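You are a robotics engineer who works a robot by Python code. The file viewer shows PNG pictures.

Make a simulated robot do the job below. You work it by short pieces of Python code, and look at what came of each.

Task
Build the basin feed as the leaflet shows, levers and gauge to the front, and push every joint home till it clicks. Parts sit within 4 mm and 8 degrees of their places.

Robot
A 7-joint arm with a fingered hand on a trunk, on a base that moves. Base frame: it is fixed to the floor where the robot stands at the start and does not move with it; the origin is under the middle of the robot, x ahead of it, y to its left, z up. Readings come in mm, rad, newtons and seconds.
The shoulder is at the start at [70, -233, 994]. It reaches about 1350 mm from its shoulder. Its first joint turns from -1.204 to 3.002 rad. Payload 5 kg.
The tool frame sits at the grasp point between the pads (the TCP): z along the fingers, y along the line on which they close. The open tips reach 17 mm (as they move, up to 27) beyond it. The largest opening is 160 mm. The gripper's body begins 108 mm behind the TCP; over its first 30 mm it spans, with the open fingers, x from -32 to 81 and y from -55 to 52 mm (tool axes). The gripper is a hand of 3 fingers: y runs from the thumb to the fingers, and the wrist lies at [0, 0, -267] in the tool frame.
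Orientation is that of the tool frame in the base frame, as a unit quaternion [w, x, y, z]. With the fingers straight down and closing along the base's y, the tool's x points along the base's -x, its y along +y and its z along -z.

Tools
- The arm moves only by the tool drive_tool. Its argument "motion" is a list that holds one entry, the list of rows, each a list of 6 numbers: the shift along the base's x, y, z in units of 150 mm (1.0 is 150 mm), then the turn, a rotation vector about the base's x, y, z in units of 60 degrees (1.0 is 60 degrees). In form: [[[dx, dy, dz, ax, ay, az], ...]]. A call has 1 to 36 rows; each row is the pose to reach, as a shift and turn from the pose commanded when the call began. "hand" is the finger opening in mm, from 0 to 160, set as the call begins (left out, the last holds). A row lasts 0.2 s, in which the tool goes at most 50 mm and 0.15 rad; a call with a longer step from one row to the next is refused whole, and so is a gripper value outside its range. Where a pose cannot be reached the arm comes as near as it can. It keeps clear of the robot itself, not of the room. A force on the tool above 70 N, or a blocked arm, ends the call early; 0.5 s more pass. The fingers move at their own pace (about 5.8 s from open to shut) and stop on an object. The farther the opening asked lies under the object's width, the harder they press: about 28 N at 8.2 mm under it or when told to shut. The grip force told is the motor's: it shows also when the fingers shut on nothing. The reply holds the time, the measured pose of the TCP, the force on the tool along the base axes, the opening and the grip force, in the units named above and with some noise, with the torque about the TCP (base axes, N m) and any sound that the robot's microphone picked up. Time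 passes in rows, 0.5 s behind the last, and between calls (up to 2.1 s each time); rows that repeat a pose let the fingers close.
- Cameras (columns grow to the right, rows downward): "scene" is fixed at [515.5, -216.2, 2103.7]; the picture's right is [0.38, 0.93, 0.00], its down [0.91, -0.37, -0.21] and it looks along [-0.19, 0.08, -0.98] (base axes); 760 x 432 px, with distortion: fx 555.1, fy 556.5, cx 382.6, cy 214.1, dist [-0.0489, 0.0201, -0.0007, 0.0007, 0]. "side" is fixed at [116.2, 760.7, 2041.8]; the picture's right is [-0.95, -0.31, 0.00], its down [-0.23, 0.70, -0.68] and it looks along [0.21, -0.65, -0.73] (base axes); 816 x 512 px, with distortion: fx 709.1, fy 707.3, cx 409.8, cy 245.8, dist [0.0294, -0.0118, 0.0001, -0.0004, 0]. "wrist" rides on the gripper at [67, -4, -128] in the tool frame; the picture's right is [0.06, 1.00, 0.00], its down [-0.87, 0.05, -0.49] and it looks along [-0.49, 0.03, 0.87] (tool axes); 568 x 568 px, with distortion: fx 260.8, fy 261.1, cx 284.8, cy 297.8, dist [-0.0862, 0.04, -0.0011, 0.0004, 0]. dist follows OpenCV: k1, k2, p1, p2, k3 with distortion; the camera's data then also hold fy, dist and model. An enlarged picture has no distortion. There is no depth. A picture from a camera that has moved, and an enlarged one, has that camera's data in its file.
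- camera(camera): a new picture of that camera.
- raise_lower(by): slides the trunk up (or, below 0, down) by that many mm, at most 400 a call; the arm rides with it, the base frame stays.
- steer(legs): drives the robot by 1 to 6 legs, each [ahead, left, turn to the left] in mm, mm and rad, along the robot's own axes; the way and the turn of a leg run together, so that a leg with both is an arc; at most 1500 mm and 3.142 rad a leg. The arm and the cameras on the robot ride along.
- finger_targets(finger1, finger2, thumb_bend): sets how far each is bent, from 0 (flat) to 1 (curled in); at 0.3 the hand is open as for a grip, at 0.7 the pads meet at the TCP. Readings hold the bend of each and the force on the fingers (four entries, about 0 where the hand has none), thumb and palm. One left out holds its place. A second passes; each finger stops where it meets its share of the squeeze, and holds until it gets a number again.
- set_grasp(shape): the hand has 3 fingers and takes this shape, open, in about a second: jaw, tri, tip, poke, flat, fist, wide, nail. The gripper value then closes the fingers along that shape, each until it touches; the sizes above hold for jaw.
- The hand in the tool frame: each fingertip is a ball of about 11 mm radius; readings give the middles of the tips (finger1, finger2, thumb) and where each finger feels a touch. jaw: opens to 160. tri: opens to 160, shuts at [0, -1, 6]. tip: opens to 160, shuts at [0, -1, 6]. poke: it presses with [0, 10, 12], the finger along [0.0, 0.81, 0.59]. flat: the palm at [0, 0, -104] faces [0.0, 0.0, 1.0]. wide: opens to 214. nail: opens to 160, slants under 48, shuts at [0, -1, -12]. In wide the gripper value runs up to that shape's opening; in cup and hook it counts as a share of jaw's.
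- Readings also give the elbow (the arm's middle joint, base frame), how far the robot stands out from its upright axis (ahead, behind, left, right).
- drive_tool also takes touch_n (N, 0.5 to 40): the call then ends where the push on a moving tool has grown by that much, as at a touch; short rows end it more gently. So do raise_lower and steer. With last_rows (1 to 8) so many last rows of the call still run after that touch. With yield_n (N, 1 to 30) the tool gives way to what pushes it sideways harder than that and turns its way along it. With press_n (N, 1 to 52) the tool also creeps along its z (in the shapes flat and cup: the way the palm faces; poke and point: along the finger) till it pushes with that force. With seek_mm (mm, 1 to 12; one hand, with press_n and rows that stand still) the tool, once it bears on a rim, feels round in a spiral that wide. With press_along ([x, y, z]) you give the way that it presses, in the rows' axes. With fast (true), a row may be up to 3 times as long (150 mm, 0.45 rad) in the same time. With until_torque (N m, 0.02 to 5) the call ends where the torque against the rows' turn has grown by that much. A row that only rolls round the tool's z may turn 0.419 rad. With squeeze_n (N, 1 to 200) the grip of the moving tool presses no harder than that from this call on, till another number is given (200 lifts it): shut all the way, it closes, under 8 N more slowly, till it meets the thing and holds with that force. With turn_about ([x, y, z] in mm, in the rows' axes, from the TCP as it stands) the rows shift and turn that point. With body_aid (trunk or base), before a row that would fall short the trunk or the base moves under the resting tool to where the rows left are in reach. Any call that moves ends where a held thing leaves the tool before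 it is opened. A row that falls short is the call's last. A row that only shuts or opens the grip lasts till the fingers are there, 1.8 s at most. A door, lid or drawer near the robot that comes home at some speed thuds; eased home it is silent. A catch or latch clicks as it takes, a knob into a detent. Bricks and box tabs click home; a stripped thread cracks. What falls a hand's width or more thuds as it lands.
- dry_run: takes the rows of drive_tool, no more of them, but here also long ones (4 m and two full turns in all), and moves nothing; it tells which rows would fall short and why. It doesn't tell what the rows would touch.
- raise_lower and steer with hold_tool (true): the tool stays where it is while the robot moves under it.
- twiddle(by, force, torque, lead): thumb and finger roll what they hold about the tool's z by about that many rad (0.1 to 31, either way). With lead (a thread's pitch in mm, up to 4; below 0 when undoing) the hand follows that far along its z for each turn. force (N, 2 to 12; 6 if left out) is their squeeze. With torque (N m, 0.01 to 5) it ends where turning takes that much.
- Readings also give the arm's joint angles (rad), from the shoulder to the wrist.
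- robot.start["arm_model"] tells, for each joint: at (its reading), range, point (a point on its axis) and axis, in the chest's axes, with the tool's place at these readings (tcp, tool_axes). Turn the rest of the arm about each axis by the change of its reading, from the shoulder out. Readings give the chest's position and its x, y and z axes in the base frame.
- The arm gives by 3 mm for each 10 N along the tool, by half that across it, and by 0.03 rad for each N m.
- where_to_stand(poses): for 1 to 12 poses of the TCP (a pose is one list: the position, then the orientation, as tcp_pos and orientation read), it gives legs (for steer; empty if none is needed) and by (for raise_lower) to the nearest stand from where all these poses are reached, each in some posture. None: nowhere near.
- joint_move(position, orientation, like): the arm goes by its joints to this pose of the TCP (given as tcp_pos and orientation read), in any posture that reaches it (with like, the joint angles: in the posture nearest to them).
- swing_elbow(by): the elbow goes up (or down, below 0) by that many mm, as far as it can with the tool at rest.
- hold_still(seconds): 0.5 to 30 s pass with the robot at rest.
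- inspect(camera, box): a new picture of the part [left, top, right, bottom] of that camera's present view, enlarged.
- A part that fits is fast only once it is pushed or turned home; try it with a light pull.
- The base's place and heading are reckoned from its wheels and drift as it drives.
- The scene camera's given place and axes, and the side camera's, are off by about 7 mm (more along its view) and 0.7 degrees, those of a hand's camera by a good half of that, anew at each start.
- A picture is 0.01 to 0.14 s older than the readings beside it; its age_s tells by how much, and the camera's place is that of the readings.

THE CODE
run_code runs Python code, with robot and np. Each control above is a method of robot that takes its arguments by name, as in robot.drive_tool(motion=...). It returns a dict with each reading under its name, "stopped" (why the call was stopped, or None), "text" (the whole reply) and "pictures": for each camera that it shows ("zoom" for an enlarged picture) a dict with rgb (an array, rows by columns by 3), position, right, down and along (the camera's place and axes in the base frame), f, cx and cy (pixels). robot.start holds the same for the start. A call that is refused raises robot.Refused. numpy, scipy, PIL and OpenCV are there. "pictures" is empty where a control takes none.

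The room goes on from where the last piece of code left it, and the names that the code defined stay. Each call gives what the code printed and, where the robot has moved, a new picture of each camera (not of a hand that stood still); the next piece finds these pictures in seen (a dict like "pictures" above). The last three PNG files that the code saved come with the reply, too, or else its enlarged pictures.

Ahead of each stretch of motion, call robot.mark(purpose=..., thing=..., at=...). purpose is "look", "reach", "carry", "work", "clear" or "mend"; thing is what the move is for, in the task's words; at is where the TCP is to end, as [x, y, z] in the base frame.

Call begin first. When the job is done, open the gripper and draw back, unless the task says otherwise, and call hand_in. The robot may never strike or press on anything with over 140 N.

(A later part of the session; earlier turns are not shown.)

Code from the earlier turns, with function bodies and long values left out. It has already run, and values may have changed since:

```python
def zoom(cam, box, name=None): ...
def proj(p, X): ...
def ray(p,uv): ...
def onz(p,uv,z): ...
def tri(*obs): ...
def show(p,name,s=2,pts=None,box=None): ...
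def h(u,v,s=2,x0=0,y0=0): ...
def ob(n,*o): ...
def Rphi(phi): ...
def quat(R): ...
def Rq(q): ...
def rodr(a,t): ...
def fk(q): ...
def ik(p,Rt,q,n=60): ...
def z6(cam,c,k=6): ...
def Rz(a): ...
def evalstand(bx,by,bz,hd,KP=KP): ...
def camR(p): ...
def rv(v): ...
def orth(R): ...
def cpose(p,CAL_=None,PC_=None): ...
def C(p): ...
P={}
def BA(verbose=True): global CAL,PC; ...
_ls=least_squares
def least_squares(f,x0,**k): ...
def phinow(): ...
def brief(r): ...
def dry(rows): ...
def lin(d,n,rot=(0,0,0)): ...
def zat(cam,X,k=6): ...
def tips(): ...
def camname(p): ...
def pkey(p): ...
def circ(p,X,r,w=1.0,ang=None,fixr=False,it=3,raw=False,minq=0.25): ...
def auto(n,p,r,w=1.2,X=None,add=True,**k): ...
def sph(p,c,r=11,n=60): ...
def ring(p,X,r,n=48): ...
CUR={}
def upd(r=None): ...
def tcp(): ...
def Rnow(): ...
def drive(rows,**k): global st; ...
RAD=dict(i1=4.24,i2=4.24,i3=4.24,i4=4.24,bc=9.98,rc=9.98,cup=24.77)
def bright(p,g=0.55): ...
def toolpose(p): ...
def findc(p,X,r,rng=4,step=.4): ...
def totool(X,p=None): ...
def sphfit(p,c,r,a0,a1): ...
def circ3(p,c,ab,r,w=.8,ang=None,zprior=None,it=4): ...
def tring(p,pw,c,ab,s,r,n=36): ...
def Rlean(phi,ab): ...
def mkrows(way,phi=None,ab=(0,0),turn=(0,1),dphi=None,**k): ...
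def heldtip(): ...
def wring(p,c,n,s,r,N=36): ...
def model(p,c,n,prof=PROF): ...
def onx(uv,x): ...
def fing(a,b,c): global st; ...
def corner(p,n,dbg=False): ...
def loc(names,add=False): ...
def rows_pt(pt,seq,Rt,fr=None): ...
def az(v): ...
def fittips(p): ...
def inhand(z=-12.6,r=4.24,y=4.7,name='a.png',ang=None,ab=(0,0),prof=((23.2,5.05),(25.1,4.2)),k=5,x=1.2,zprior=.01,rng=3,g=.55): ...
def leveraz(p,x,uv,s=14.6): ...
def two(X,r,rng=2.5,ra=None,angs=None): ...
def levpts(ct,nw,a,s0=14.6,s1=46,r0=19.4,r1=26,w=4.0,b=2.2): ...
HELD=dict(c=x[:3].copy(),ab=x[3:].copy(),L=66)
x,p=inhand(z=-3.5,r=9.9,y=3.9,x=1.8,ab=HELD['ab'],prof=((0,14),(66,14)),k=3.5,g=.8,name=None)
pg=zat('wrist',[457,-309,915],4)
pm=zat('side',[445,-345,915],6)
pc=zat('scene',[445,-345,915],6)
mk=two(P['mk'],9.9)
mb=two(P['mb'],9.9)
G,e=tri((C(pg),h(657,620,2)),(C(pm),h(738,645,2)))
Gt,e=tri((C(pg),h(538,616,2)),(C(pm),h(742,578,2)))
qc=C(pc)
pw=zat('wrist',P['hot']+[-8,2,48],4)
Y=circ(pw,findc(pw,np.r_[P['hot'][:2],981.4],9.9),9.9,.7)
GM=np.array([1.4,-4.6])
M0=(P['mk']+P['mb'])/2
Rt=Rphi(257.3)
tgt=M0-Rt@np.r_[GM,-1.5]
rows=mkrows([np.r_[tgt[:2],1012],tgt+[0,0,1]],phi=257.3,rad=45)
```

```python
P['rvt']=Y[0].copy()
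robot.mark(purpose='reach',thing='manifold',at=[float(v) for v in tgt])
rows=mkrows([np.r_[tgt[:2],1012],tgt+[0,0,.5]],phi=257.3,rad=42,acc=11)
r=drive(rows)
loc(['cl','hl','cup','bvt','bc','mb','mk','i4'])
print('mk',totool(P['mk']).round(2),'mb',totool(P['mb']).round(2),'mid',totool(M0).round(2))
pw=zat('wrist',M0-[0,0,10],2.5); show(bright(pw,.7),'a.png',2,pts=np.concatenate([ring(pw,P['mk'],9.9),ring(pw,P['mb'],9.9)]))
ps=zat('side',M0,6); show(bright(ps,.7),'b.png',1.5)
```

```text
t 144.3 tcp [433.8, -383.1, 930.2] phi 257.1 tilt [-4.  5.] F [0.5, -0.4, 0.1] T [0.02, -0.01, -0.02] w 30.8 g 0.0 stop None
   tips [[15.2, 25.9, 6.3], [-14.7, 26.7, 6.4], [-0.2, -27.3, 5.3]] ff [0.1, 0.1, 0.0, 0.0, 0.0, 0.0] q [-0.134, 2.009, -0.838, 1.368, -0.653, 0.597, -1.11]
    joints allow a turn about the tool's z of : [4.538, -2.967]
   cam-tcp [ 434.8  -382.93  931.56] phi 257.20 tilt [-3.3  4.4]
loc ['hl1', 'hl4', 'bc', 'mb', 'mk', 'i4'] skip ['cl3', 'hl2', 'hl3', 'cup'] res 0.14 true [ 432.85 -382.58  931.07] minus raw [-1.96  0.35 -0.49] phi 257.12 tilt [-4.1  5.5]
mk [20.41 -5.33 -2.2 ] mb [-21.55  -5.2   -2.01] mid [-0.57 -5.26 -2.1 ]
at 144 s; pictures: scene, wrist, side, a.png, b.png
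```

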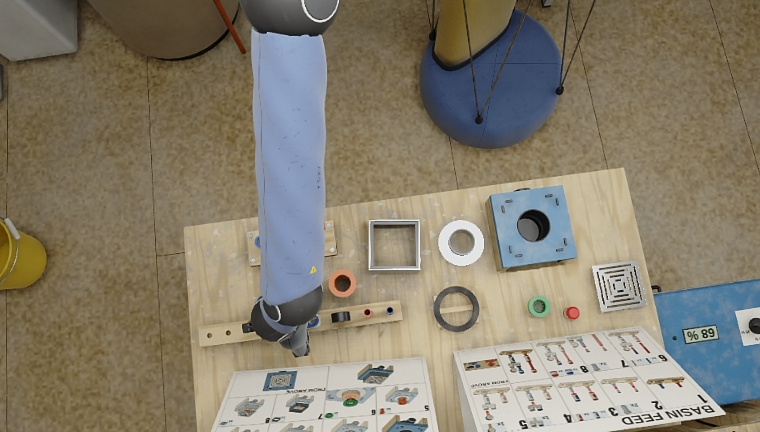

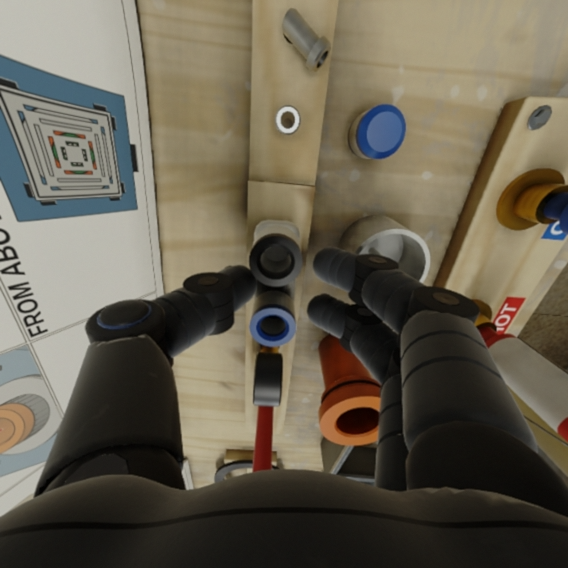

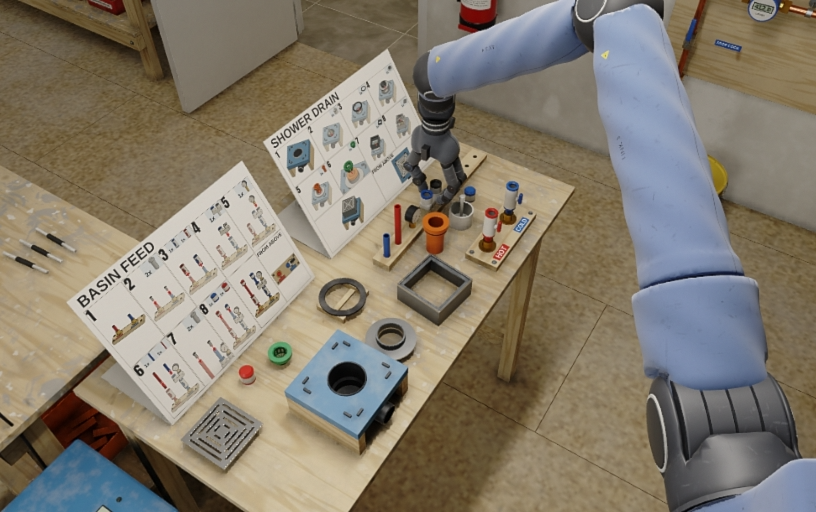

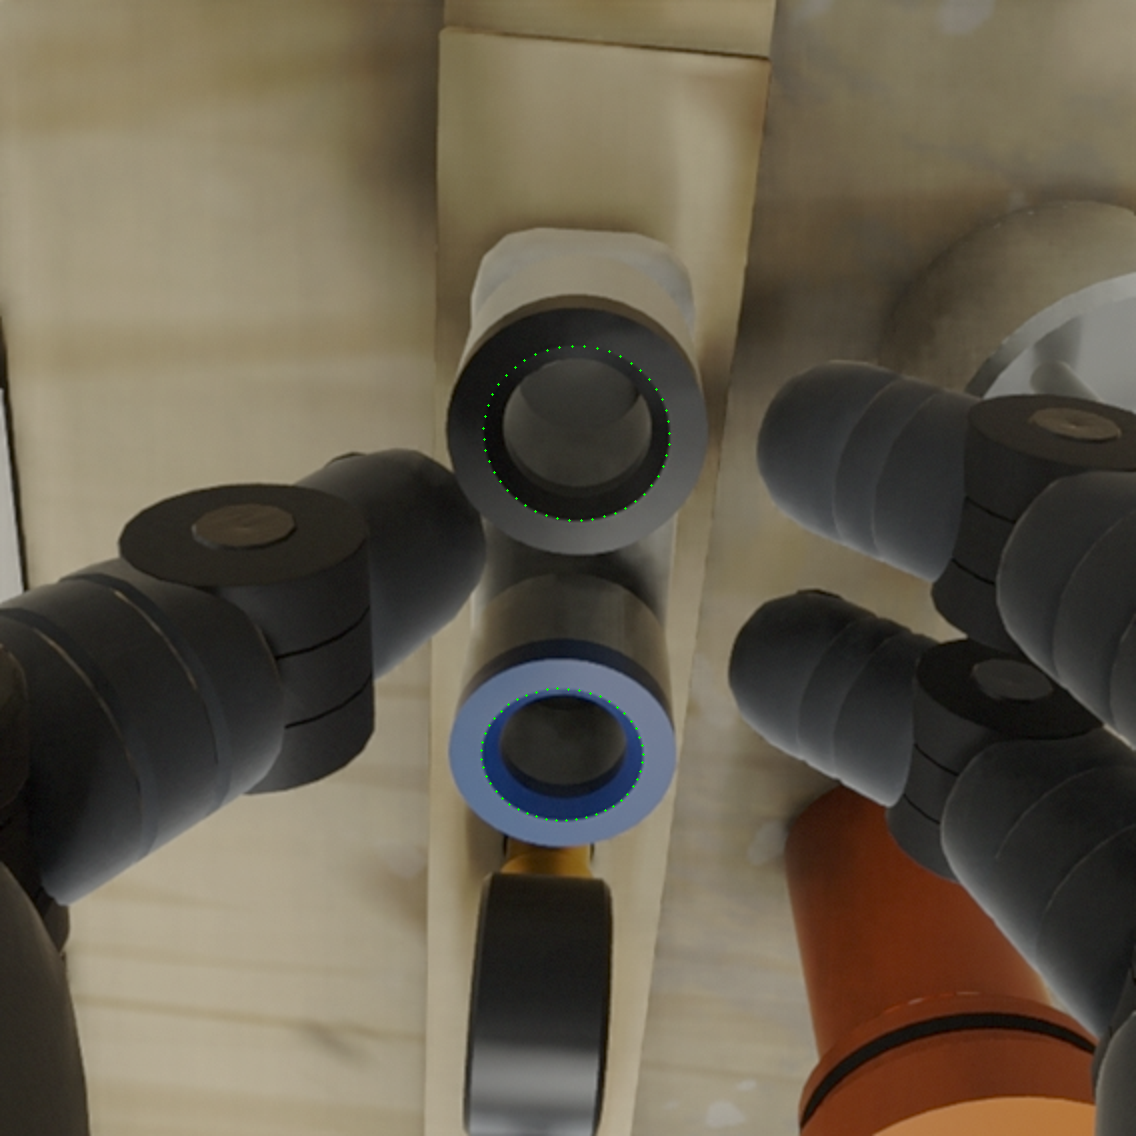

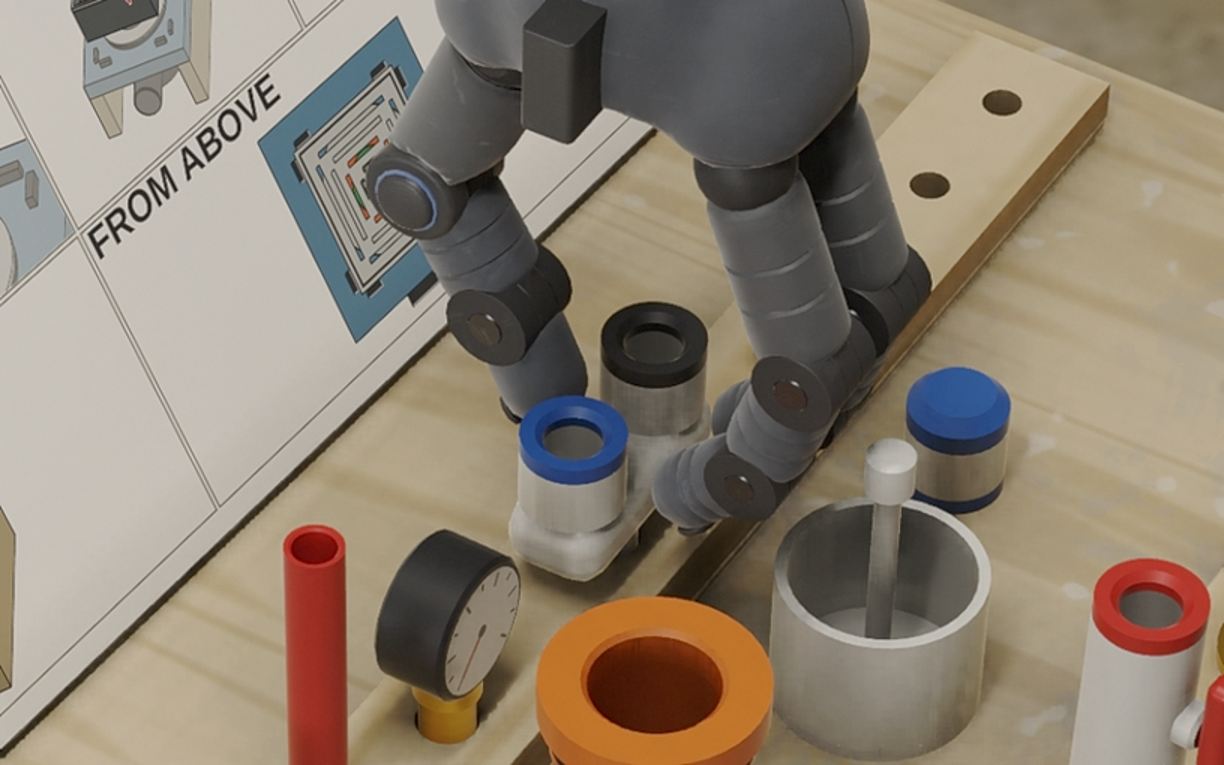

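```python
PF=[zat('wrist',P['i3']+[-6,8,-8],6)]
def maninhand(c,rvec=(0,0,0),name='a.png'):
    t,R=toolpose(CUR['pic']); obs=[]
    for sg in (1,-1):
        cc=np.array(c)+rv(np.array(rvec,float))@[21*sg,0,0]
        p=z6('wrist',proj(C(CUR['pic']),t+R@cc)[0],5); tt,RR=toolpose(p); X=findc(p,tt+RR@cc,9.9,rng=3,step=.25)
        n=rv(np.array(rvec,float))[:,2]
        x,sh,E=circ3(p,totool(X,p),n[:2]/n[2],9.9,w=.5,zprior=.01); print('  socket',sg,x[:3].round(2),np.degrees(x[3:]).round(1),sh)
        q=C(p); o=(q['position']-tt)@RR; D=np.array([ray(q,e)[1] for e in E])@RR; obs.append((sg,o,D))
    def f(x):
        Rm=rv(x[3:]); n=Rm[:,2]; r=[]
        for sg,o,D in obs:
            cc=x[:3]+Rm[:,0]*21*sg; Y=o+D*(((cc-o)@n)/(D@n))[:,None]; r.append(np.linalg.norm(Y-cc,axis=1)-9.9)
        return np.concatenate(r)
    s=_ls(f,np.r_[c,rvec].astype(float),loss='soft_l1',f_scale=.3); s=_ls(f,s.x,loss='cauchy',f_scale=.05); x=s.x; Rm=rv(x[3:])
    print('manifold in hand',x[:3].round(2),np.degrees(x[3:]).round(2),'inl',(abs(f(x))<.08).mean(),'az',az(-Rnow()@Rm[:,0]))
    return x,Rm
d=Rnow()@(totool(M0)-np.r_[GM,-1.5]); print(d)
r=drive([np.r_[d/150,0,0,0]]*4,hand=0,squeeze_n=25)
RAD.pop('mk'); RAD.pop('mb')
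loc(['cl','hl','cup','bvt','bc','i4'])
xm,Rm=maninhand(np.r_[GM,-1.5])
print(tcp()+Rnow()@xm[:3]-M0)
show(bright(PF[0],.7),'a.png',1.5)
```

```text
[1.087 1.768 0.61 ]
t 145.6 tcp [435.5, -380.2, 931.8] phi 257.1 tilt [-2.  3.] F [2.4, -0.5, 0.4] T [-0.06, -0.09, 0.0] w 7.9 g 25.3 stop None
   tips [[13.9, 16.0, 5.5], [-15.4, 16.2, 5.9], [0.2, -15.6, 4.9]] ff [6.3, 6.6, 0.0, 0.0, 15.0, 0.1] q [-0.134, 2.009, -0.833, 1.37, -0.653, 0.595, -1.107]
    mean force : [0.39, 0.01, 0.39]
    touch : [[18.0, 7.9, 7.2], [-18.4, 8.4, 6.9], [-1.5, -17.2, 16.9]]
    joints allow a turn about the tool's z of : [4.538, -2.967]
   cam-tcp [ 436.59 -380.27  931.76] phi 257.13 tilt [-1.6  4.2]
loc ['hl1', 'hl4', 'bc', 'i4'] skip ['cl3', 'hl2', 'hl3', 'cup'] res 0.14 true [ 434.79 -380.4   931.55] minus raw [-1.8  -0.13 -0.21] phi 257.12 tilt [-3.8  4.5]
  socket 1 [22.23 -4.6  -2.26] [0.9 1. ] 0.9333333333333333
  socket -1 [-19.72  -4.61  -1.42] [1. 1.] 1.0
manifold in hand [ 1.28 -4.6  -1.9 ] [-1.01  1.22  0.01] inl 0.9791666666666666 az 77.12570471837849
[0.891 0.534 0.274]
at 146 s; pictures: scene, wrist, side, a.png
```

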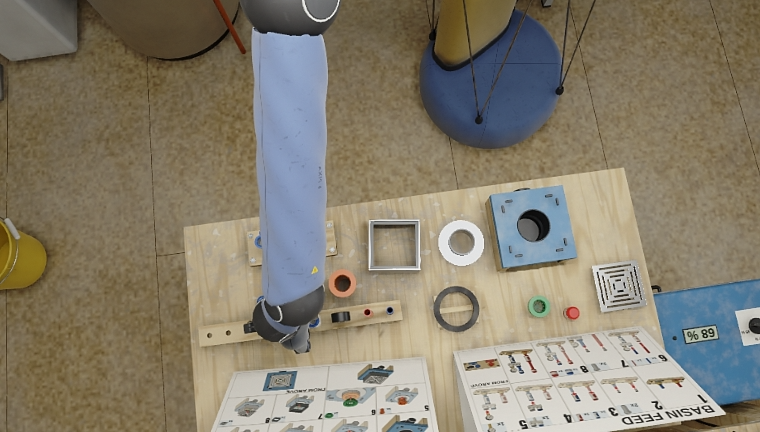

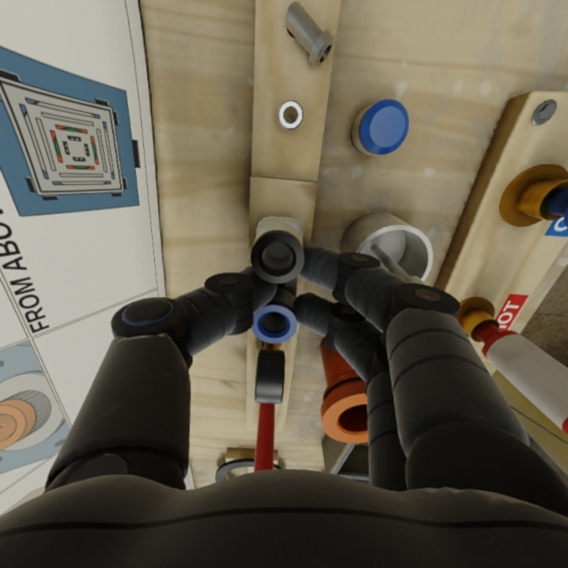

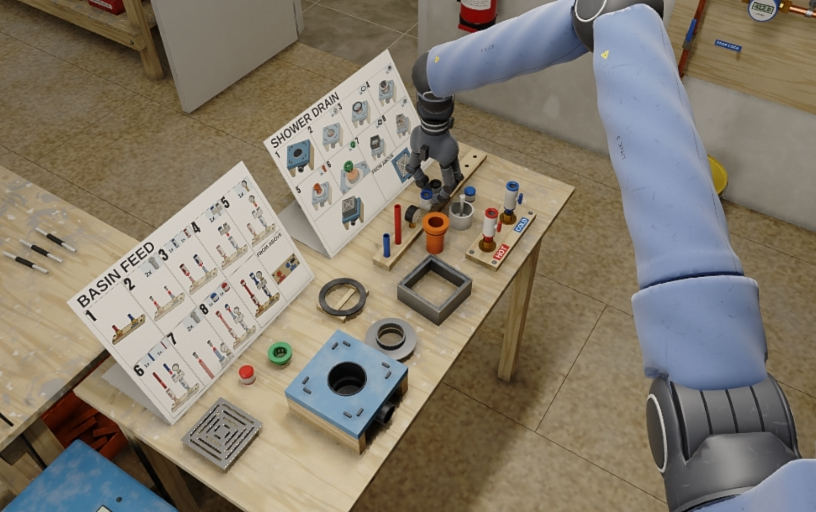

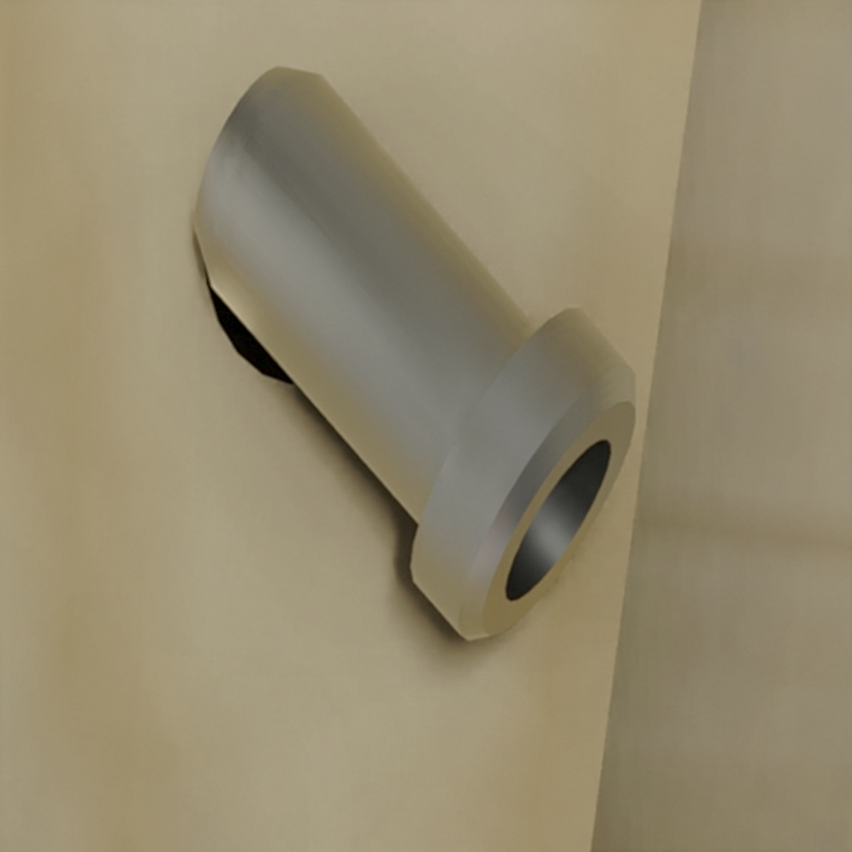

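```python
n=Rm[:,2]; HELD=dict(c=xm[:3].copy(),ab=n[:2]/n[2],L=75); TOP=P['bvt'].copy()
Rt=Rlean(255.8,HELD['ab']); tgt=TOP+[0,0,7]-Rt@heldtip(); print(tgt)
p0=tcp()
rows=mkrows([np.r_[p0[:2],tgt[2]+14],tgt+[0,0,14],tgt],phi=255.8,ab=HELD['ab'],turn=(0.2,0.9),rad=[45,14],acc=10)
dry(rows)
robot.mark(purpose='carry',thing='manifold',at=[float(v) for v in tgt-[0,0,30]])
r=drive(rows)
loc(['cl','hl','cup','bc','i4'])
xm,Rm=maninhand(xm[:3],xm[3:])
n=Rm[:,2]; HELD=dict(c=xm[:3].copy(),ab=n[:2]/n[2],L=70)
ct=tcp()+Rnow()@xm[:3]; nw=Rnow()@n; print('tip-top',tcp()+Rnow()@heldtip()-TOP,nw)
ps=zat('side',TOP+[0,0,40],6); ex=Rnow()@Rm[:,0]
show(bright(ps,.8),'b.png',4,pts=np.concatenate([wring(ps,ct+21*ex,nw,0,14),wring(ps,ct-21*ex,nw,0,14),wring(ps,ct,nw,70,7.5),ring(ps,TOP,14)]),box=(280,90,540,400))
```

```text
[ 252.745 -396.098 1061.51 ]
12 every row is in reach
fingertips at the last pose, as now bent (base frame): [[234.0, -406.0, 1056.0], [241.0, -377.0, 1057.0], [268.0, -399.0, 1058.0]]
t 149.2 tcp [253.6, -396.4, 1062.9] phi 256.1 tilt [19. 15.] F [0.0, 0.6, -1.0] T [0.0, -0.03, -0.02] w 7.5 g 25.3 stop None
   tips [[15.3, 14.2, 5.0], [-14.4, 14.2, 6.9], [-0.8, -16.8, 5.6]] ff [11.5, 12.0, 0.0, 0.1, 24.5, 0.0] q [0.269, 2.302, -1.281, 1.656, -0.574, 0.634, -1.171]
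    touch : [[18.4, 6.4, 6.0], [-18.5, 7.1, 7.0], [0.4, -17.3, 17.5]]
    joints allow a turn about the tool's z of : [4.538, -2.618]
   cam-tcp [ 254.53 -395.62 1063.35] phi 256.13 tilt [23.2 14. ]
loc ['cl1', 'cl4', 'cup', 'bc', 'i4'] skip ['cl2', 'cl3', 'hl1', 'hl2', 'hl3', 'hl4'] res 0.12 true [ 253.21 -394.95 1062.9 ] minus raw [-1.32  0.67 -0.45] phi 256.04 tilt [23.  13.8]
  socket 1 [22.11 -7.11 -2.87] [0.8 5.9] 0.9166666666666666
  socket -1 [-19.78  -7.05  -2.12] [1.1 6. ] 0.9416666666666667
manifold in hand [ 1.18 -7.08 -2.56] [-5.89  1.3  -0.02] inl 0.9458333333333333 az 76.10122094356359
tip-top [-2.863  1.809 14.355] [-0.082  0.016 -0.996]
at 149 s; pictures: scene, wrist, side, b.png
```

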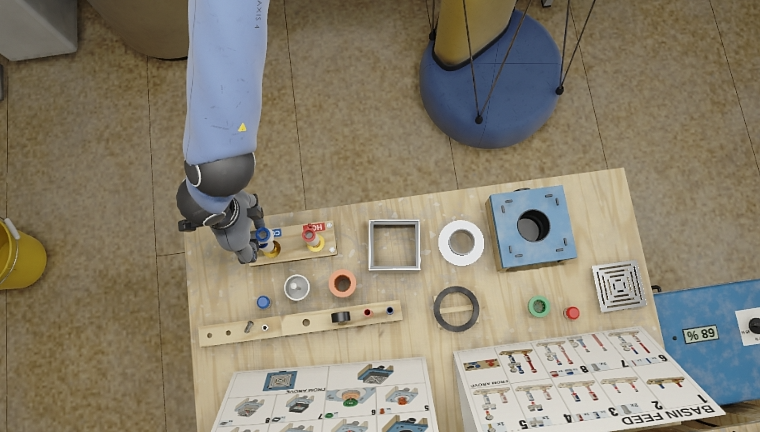

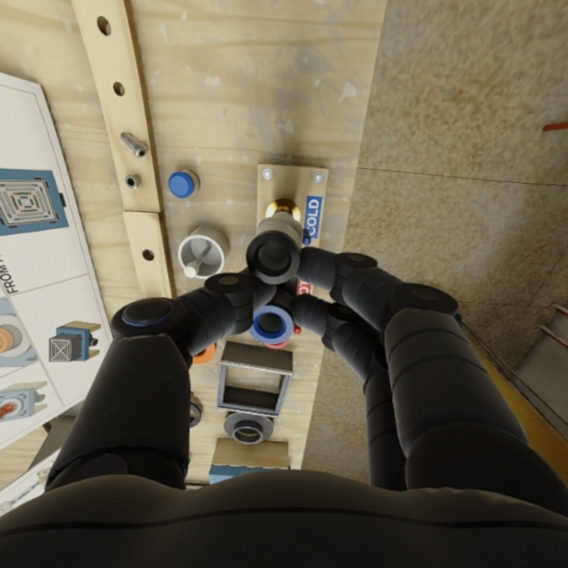

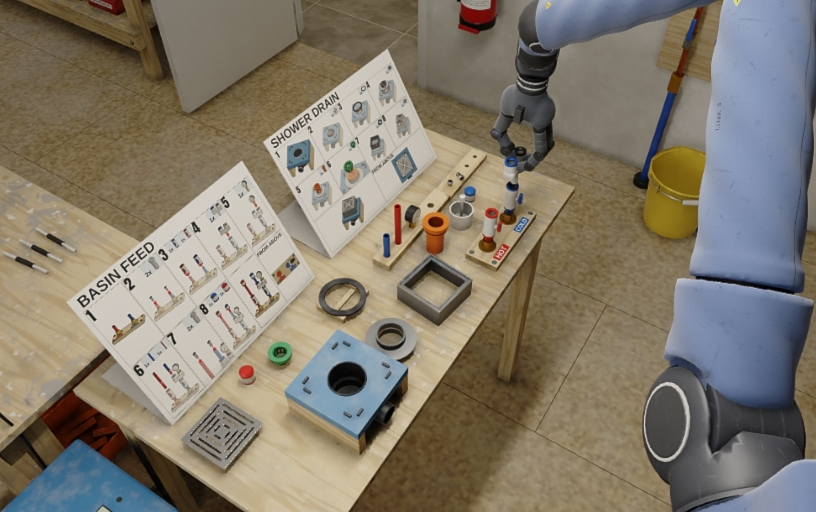

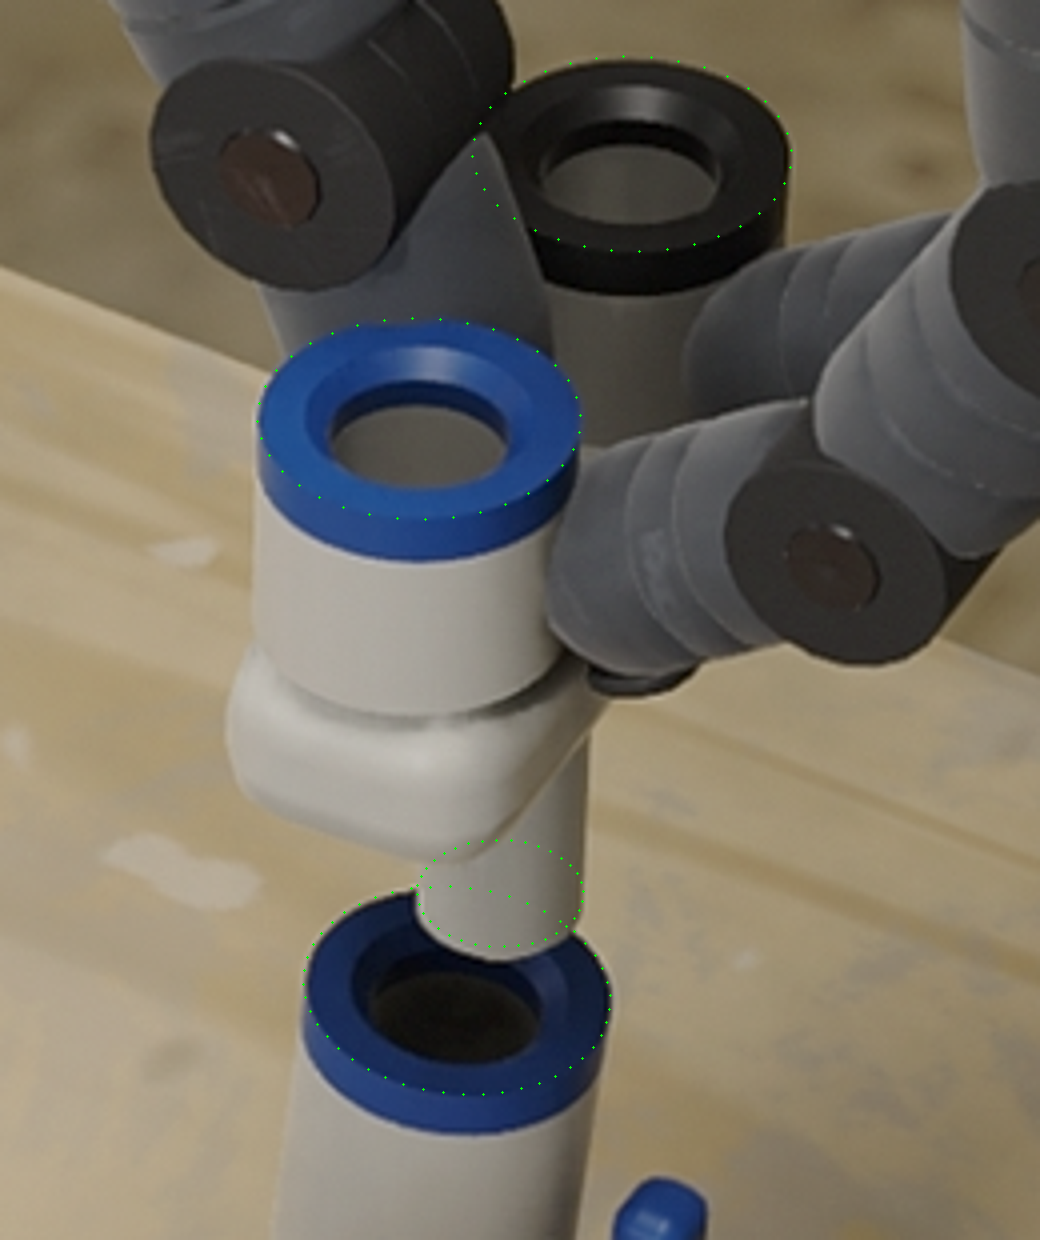

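```python
HELD['L']=72.5
Rt=Rlean(255.8,HELD['ab']); tip=heldtip(); print(az(-Rt@Rm[:,0]))
robot.mark(purpose='work',thing='manifold',at=[float(v) for v in TOP+[0,0,-22]-Rt@tip])
seq=[TOP+[-1,.5,9]]+[TOP+[0,0,z] for z in (6,3,0,-3,-6,-9,-12,-15,-17)]
r=drive(rows_pt(tip,seq,Rt,fr=[.5,1]),touch_n=6)
def mstate():
    global xm,Rm,HELD
    loc(['cl','hl','cup','bc','i4'])
    xm,Rm=maninhand(xm[:3],xm[3:]); n=Rm[:,2]; HELD=dict(c=xm[:3].copy(),ab=n[:2]/n[2],L=72.5)
    ct=tcp()+Rnow()@xm[:3]; nw=Rnow()@n; print('tip-top',tcp()+Rnow()@heldtip()-TOP,nw,'top',ct)
    ps=zat('side',TOP+[0,0,40],6); ex=Rnow()@Rm[:,0]
    show(bright(ps,.8),'b.png',3,pts=np.concatenate([wring(ps,ct+21*ex,nw,0,14),wring(ps,ct-21*ex,nw,0,14),ring(ps,TOP,14)]),box=(280,110,540,420))
mstate()
```

```text
75.81866961669839
t 151.6 tcp [251.1, -396.1, 1032.9] phi 255.7 tilt [106.  -6.] F [0.4, -0.8, -1.3] T [0.0, 0.05, -0.05] w 7.0 g 25.2 stop None
   tips [[15.0, 14.9, 5.7], [-14.4, 14.2, 6.9], [-0.8, -16.8, 5.6]] ff [10.8, 12.4, 0.0, 0.0, 24.4, 0.0] q [0.363, 2.288, -1.358, 1.7, -0.501, 0.532, -1.15]
    touch : [[18.1, 7.3, 6.0], [-18.5, 7.7, 7.0], [-1.1, -17.9, 17.1]]
    joints allow a turn about the tool's z of : [4.538, -2.618]
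   cam-tcp [ 250.88 -396.73 1033.54] phi 255.75 tilt [107.2  -6.5]
loc ['cl1', 'cl4', 'hl1', 'cup', 'bc', 'i4'] skip ['cl2', 'cl3', 'hl2', 'hl3', 'hl4'] res 0.14 true [ 250.27 -395.85 1033.14] minus raw [-0.61  0.89 -0.39] phi 255.64 tilt [106.5  -6. ]
  socket 1 [22.19 -6.62 -2.64] [0.6 5.1] 0.9
  socket -1 [-19.7   -6.64  -2.11] [0.9 5.4] 0.975
manifold in hand [ 1.26 -6.63 -2.44] [-5.24  1.01  0.07] inl 0.9583333333333334 az 75.51214059413937
tip-top [  0.225  -0.223 -17.722] [ 0.014 -0.    -1.   ] top [ 256.078 -398.7   1036.233]
at 152 s; pictures: scene, wrist, side, b.png
```

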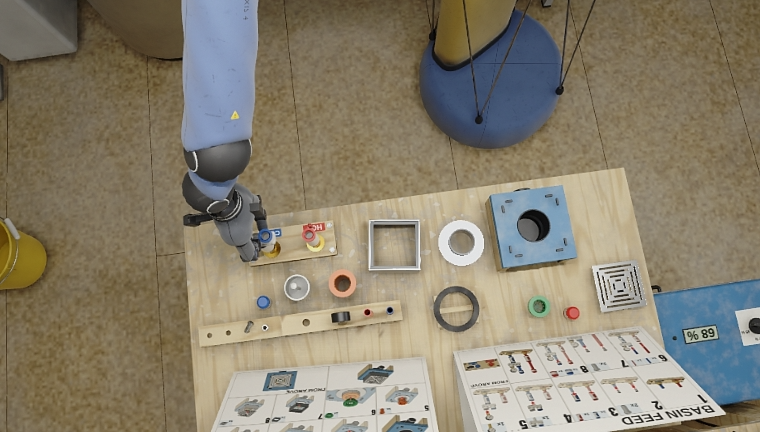

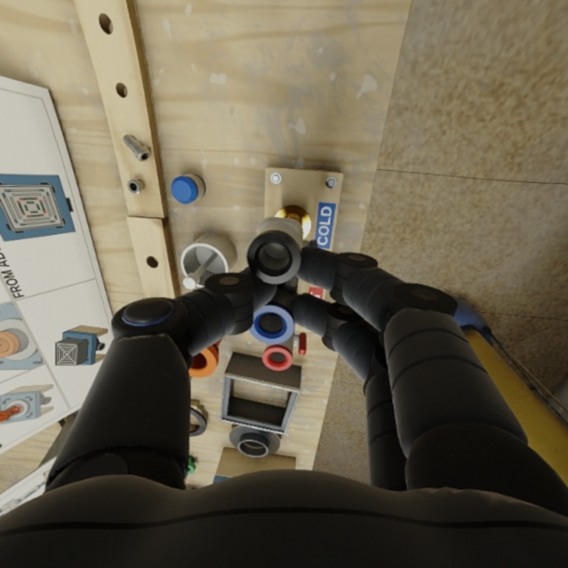

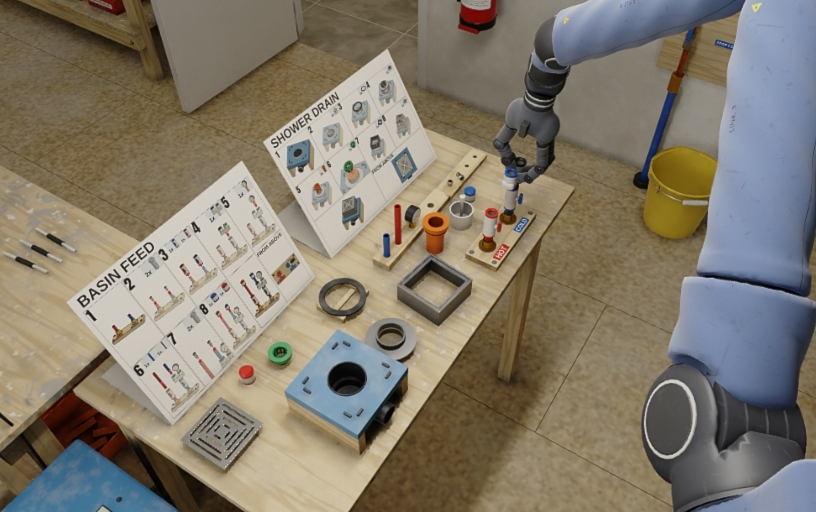

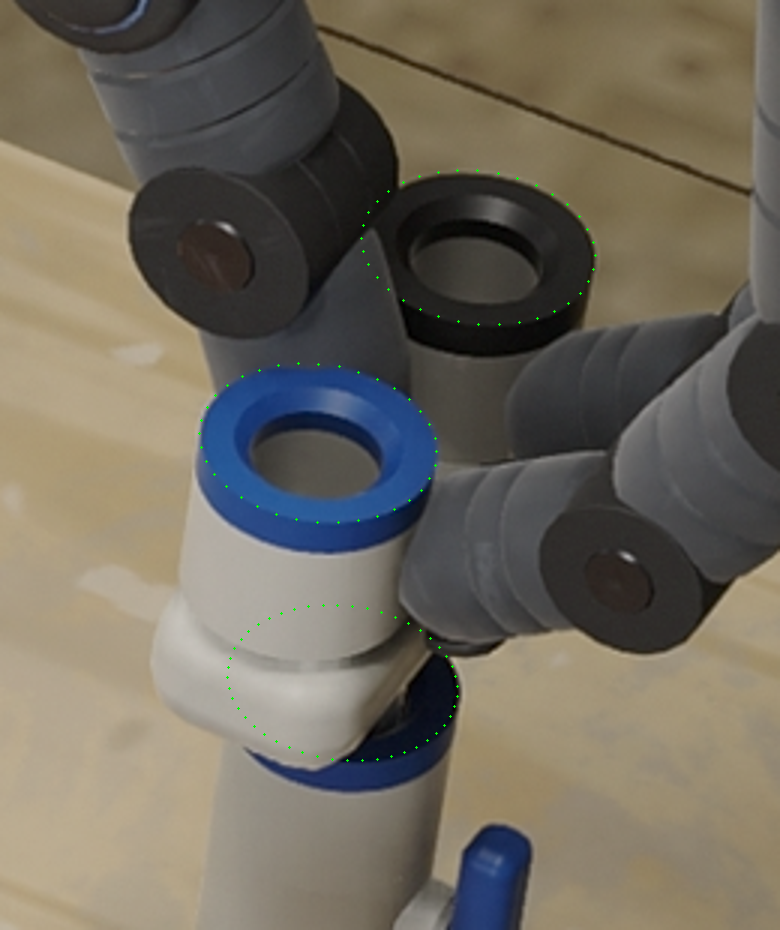

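```python
r=drive(lin([0.5,0,-25],10),touch_n=27,squeeze_n=40)
mstate()
```

```text
t 153.9 tcp [252.4, -398.0, 1027.7] phi 255.6 tilt [123.  -8.] F [1.1, -0.7, 4.0] T [-0.08, -0.16, -0.03] w 7.6 g 28.5 stop stopped in row 9: the force on the tool changed by as much as was asked; the commanded pose now lies on the row's line, as far along as the tool got
   tips [[15.4, 10.7, 3.5], [-14.8, 11.1, 4.4], [-0.1, -17.8, 5.6]] ff [12.8, 13.9, 0.1, 0.0, 30.6, 0.1] q [0.377, 2.285, -1.374, 1.703, -0.482, 0.517, -1.148]
    touch : [[18.4, 4.1, 4.8], [-18.2, 5.4, 6.6], [0.5, -19.5, 16.3]]
    joints allow a turn about the tool's z of : [4.538, -2.618]
    heard : snap
    stopped in row 9 : the force on the tool changed by as much as was asked; the commanded pose now lies on the row's line, as far along as the tool got
   cam-tcp [ 251.9  -397.31 1027.77] phi 255.71 tilt [124.1  -8.6]
loc ['cl1', 'cl2', 'cl4', 'hl1', 'cup', 'bc', 'i4'] skip ['cl3', 'hl2', 'hl3', 'hl4'] res 0.13 true [ 250.86 -396.64 1027.05] minus raw [-1.04  0.67 -0.72] phi 255.65 tilt [123.4  -8.8]
  socket 1 [ 22.12 -10.05  -3.66] [0.9 8.6] 0.8666666666666667
  socket -1 [-24.25  -9.79   2.75] [0.2 5.7] 0.475
manifold in hand [  1.14 -10.    -3.3 ] [-8.65  1.15 -0.05] inl 0.7458333333333333 az 75.64414328913186
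tip-top [  0.941  -1.033 -22.408] [-0.027  0.009 -1.   ] top [ 259.781 -400.204 1031.524]
at 154 s; pictures: scene, wrist, side, b.png
```

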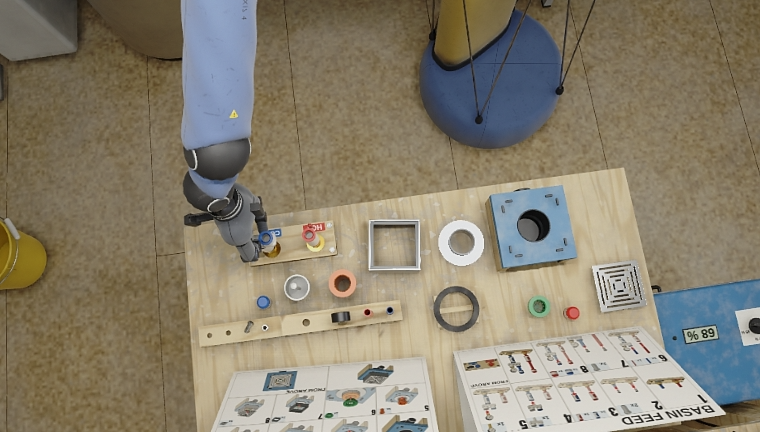

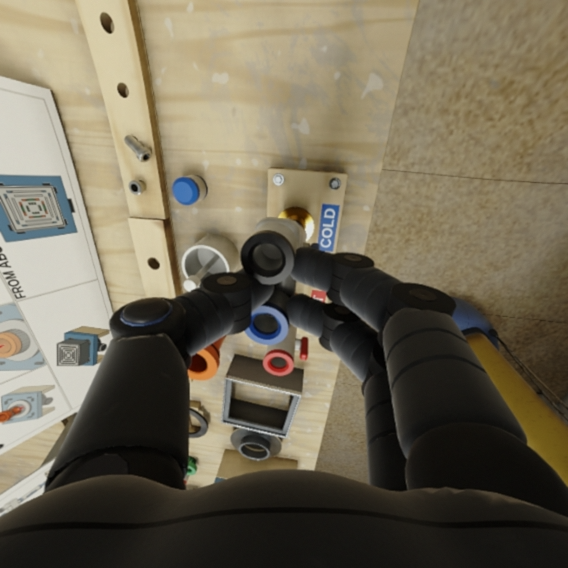

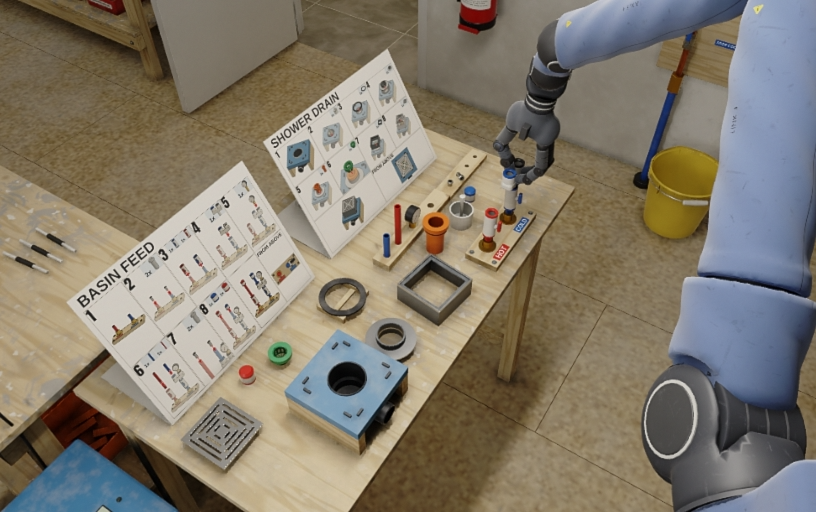

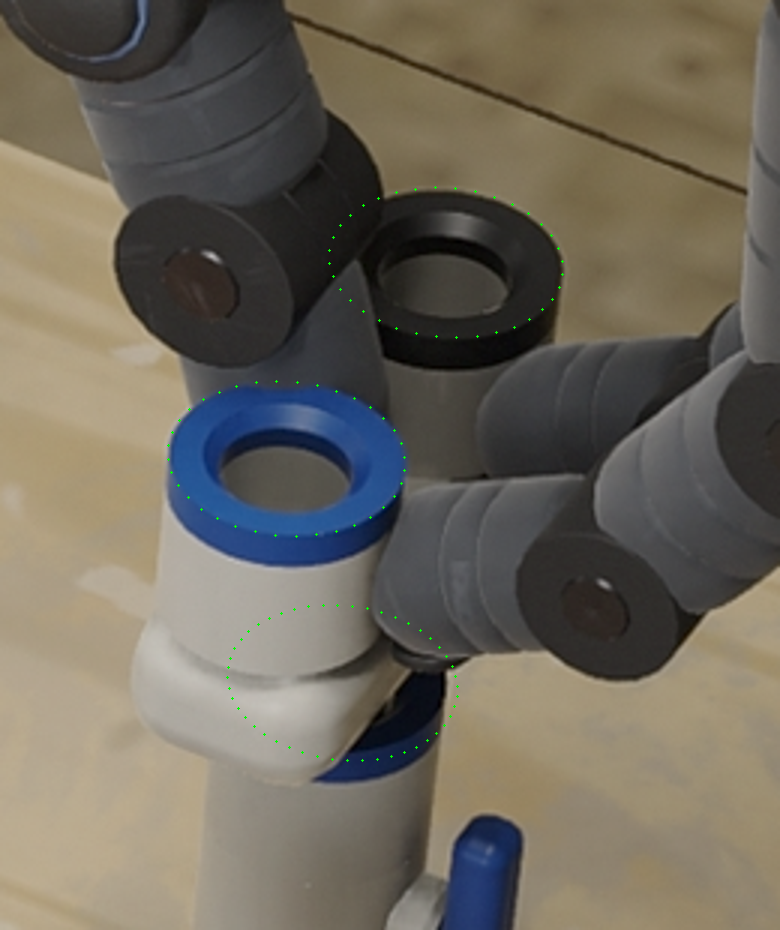

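```python
r=drive(lin([-1.6,1.3,6.5],3))
xm[1]=-8.7; xm[3]=np.radians(-7.5)
mstate()
```

```text
t 154.6 tcp [250.9, -395.6, 1029.0] phi 255.7 tilt [112.  -7.] F [2.4, -1.5, -6.5] T [-0.13, -0.17, 0.0] w 7.1 g 28.0 stop None
   tips [[14.5, 11.3, 4.5], [-14.2, 12.7, 4.8], [-0.1, -17.8, 5.6]] ff [11.6, 11.9, 0.0, 0.0, 30.1, 0.0] q [0.368, 2.288, -1.367, 1.707, -0.49, 0.525, -1.148]
    touch : [[17.7, 5.5, 4.9], [-17.8, 5.0, 6.1], [1.1, -19.7, 16.7]]
    joints allow a turn about the tool's z of : [4.538, -2.618]
   cam-tcp [ 248.56 -395.75 1027.46] phi 255.74 tilt [110.1  -4.3]
loc ['cl1', 'cl2', 'cl4', 'hl1', 'cup', 'bc', 'i4'] skip ['cl3', 'hl2', 'hl3', 'hl4'] res 0.15 true [ 249.02 -395.15 1028.05] minus raw [0.46 0.6  0.59] phi 255.64 tilt [111.3  -4.8]
  socket 1 [21.88 -9.37 -3.16] [1.6 6.3] 0.875
  socket -1 [-20.01  -9.12  -2.02] [1.7 6.6] 0.9083333333333333
manifold in hand [ 0.92 -9.24 -2.59] [-6.43  1.78 -0.24] inl 0.8916666666666667 az 75.7852302665704
tip-top [  0.193  -0.359 -22.35 ] [-0.005 -0.007 -1.   ] top [ 257.399 -398.336 1031.61 ]
at 155 s; pictures: scene, wrist, side, b.png
```

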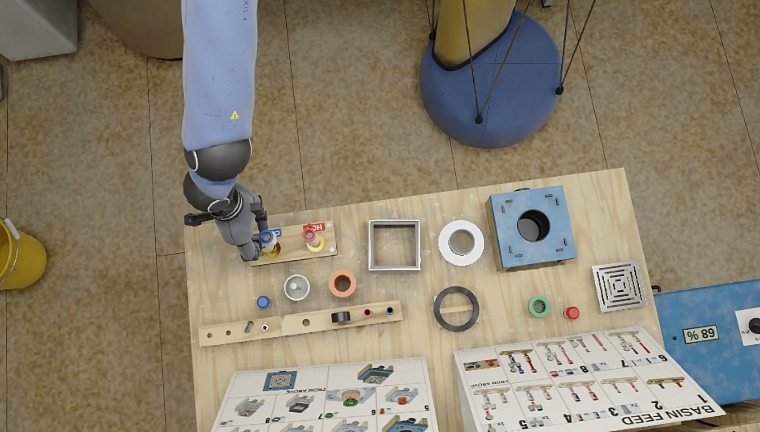

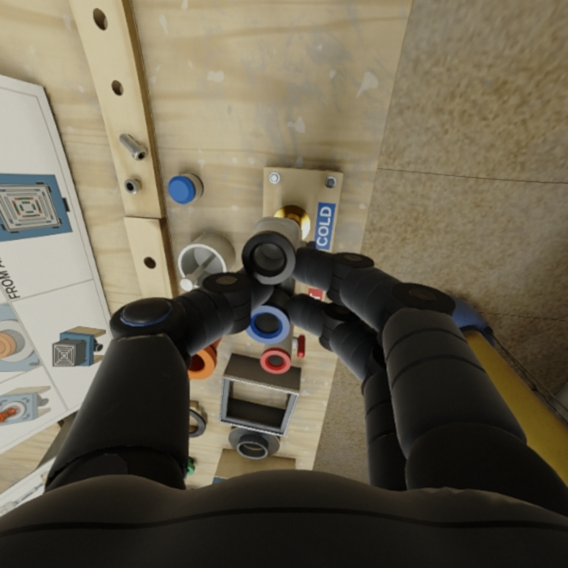

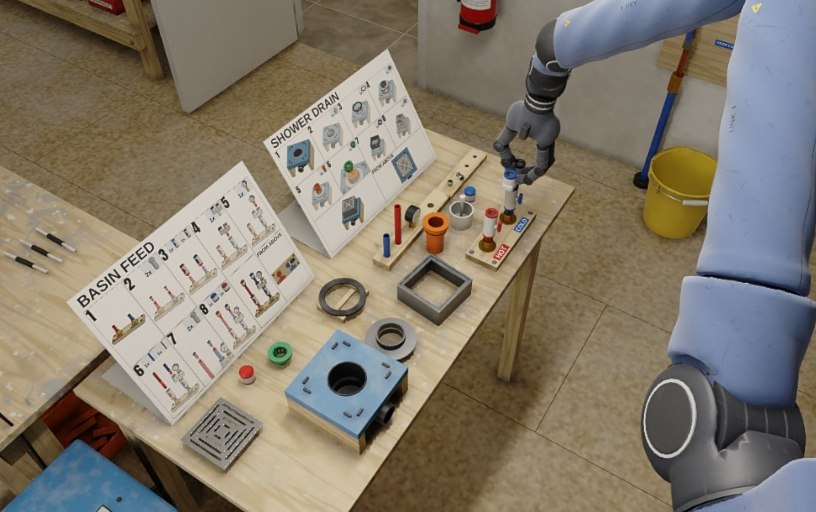

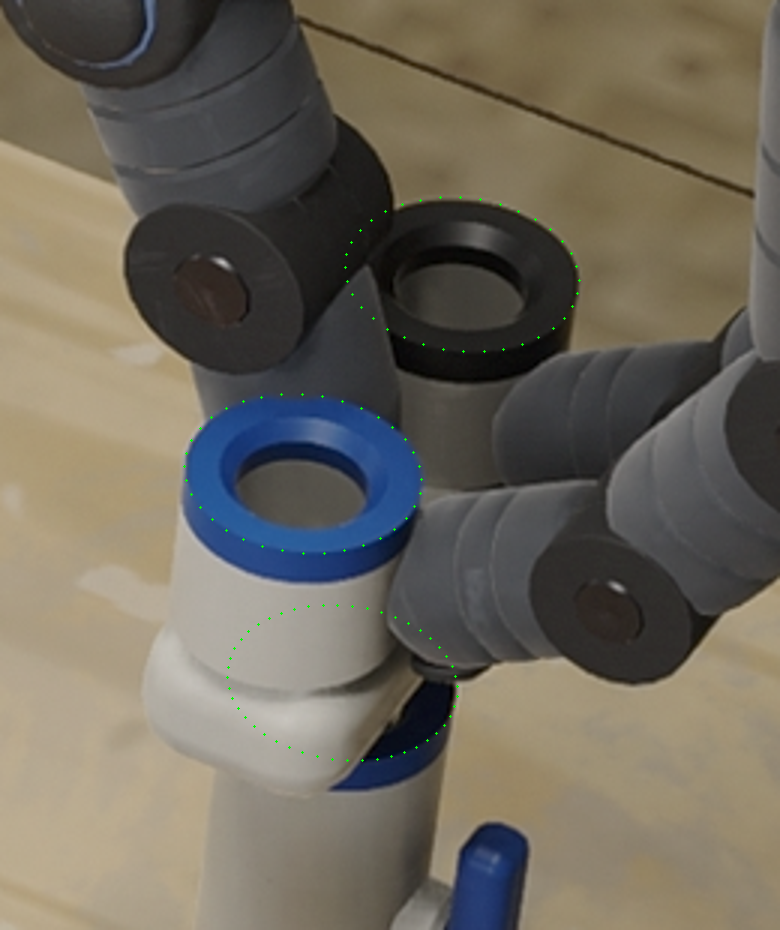

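```python
robot.mark(purpose='clear',thing='manifold',at=[float(v) for v in tcp()+[0,0,38]])
r=drive([np.r_[np.array(d)/150,0,0,0] for d in ([.5,-.3,-1.5],[1,-.5,-1.5],[2,-.5,3],[2,-.5,17],[2,-.5,36])],hand=47)
P['rvt']=np.array([280.2,-302.1,981.4])
loc(['cl','hl','cup','bc','i4'])
V=np.array([np.cos(np.radians(75.8)),np.sin(np.radians(75.8)),0]); U=np.array([V[1],-V[0],0])
M1=np.r_[P['cold'][:2],1031.5]
xm2,_=maninhand(totool(M1),xm[3:]); print(tcp()+Rnow()@xm2[:3])
ps=zat('side',tcp()+[0,0,20],6); show(bright(ps,.6),'b.png',2)
pw=z6('wrist',(284,300),1.3); show(bright(pw,.5),'a.png',2.5)
```

```text
t 156.1 tcp [250.6, -394.5, 1069.0] phi 255.8 tilt [105.  -2.] F [0.0, 0.1, 0.4] T [0.01, 0.01, 0.03] w 47.6 g 0.0 stop None
   tips [[15.9, 34.2, 6.3], [-15.0, 33.1, 6.7], [0.0, -36.2, 5.1]] ff [0.1, 0.0, 0.0, 0.1, 0.0, 0.0] q [0.349, 2.33, -1.333, 1.698, -0.513, 0.581, -1.152]
    joints allow a turn about the tool's z of : [4.538, -2.618]
   cam-tcp [ 250.19 -396.33 1067.85] phi 255.64 tilt [106.3  -1.6]
loc ['cl1', 'cl2', 'cl4', 'hl1', 'hl2', 'hl3', 'hl4', 'cup', 'bc', 'i4'] skip ['cl3'] res 0.15 true [ 249.54 -395.17 1069.12] minus raw [-0.65  1.16  1.26] phi 255.64 tilt [107.   -1.9]
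  socket 1 [22.46 -4.34 37.52] [1.8 6.2] 0.9916666666666667
  socket -1 [-19.49  -4.04  38.88] [2.  6.2] 0.9583333333333334
manifold in hand [ 1.49 -4.19 38.17] [-6.15  1.97 -0.32] inl 0.9875 az 75.8505981213701
[ 257.282 -397.735 1031.564]
at 156 s; pictures: scene, wrist, side, b.png, a.png
```

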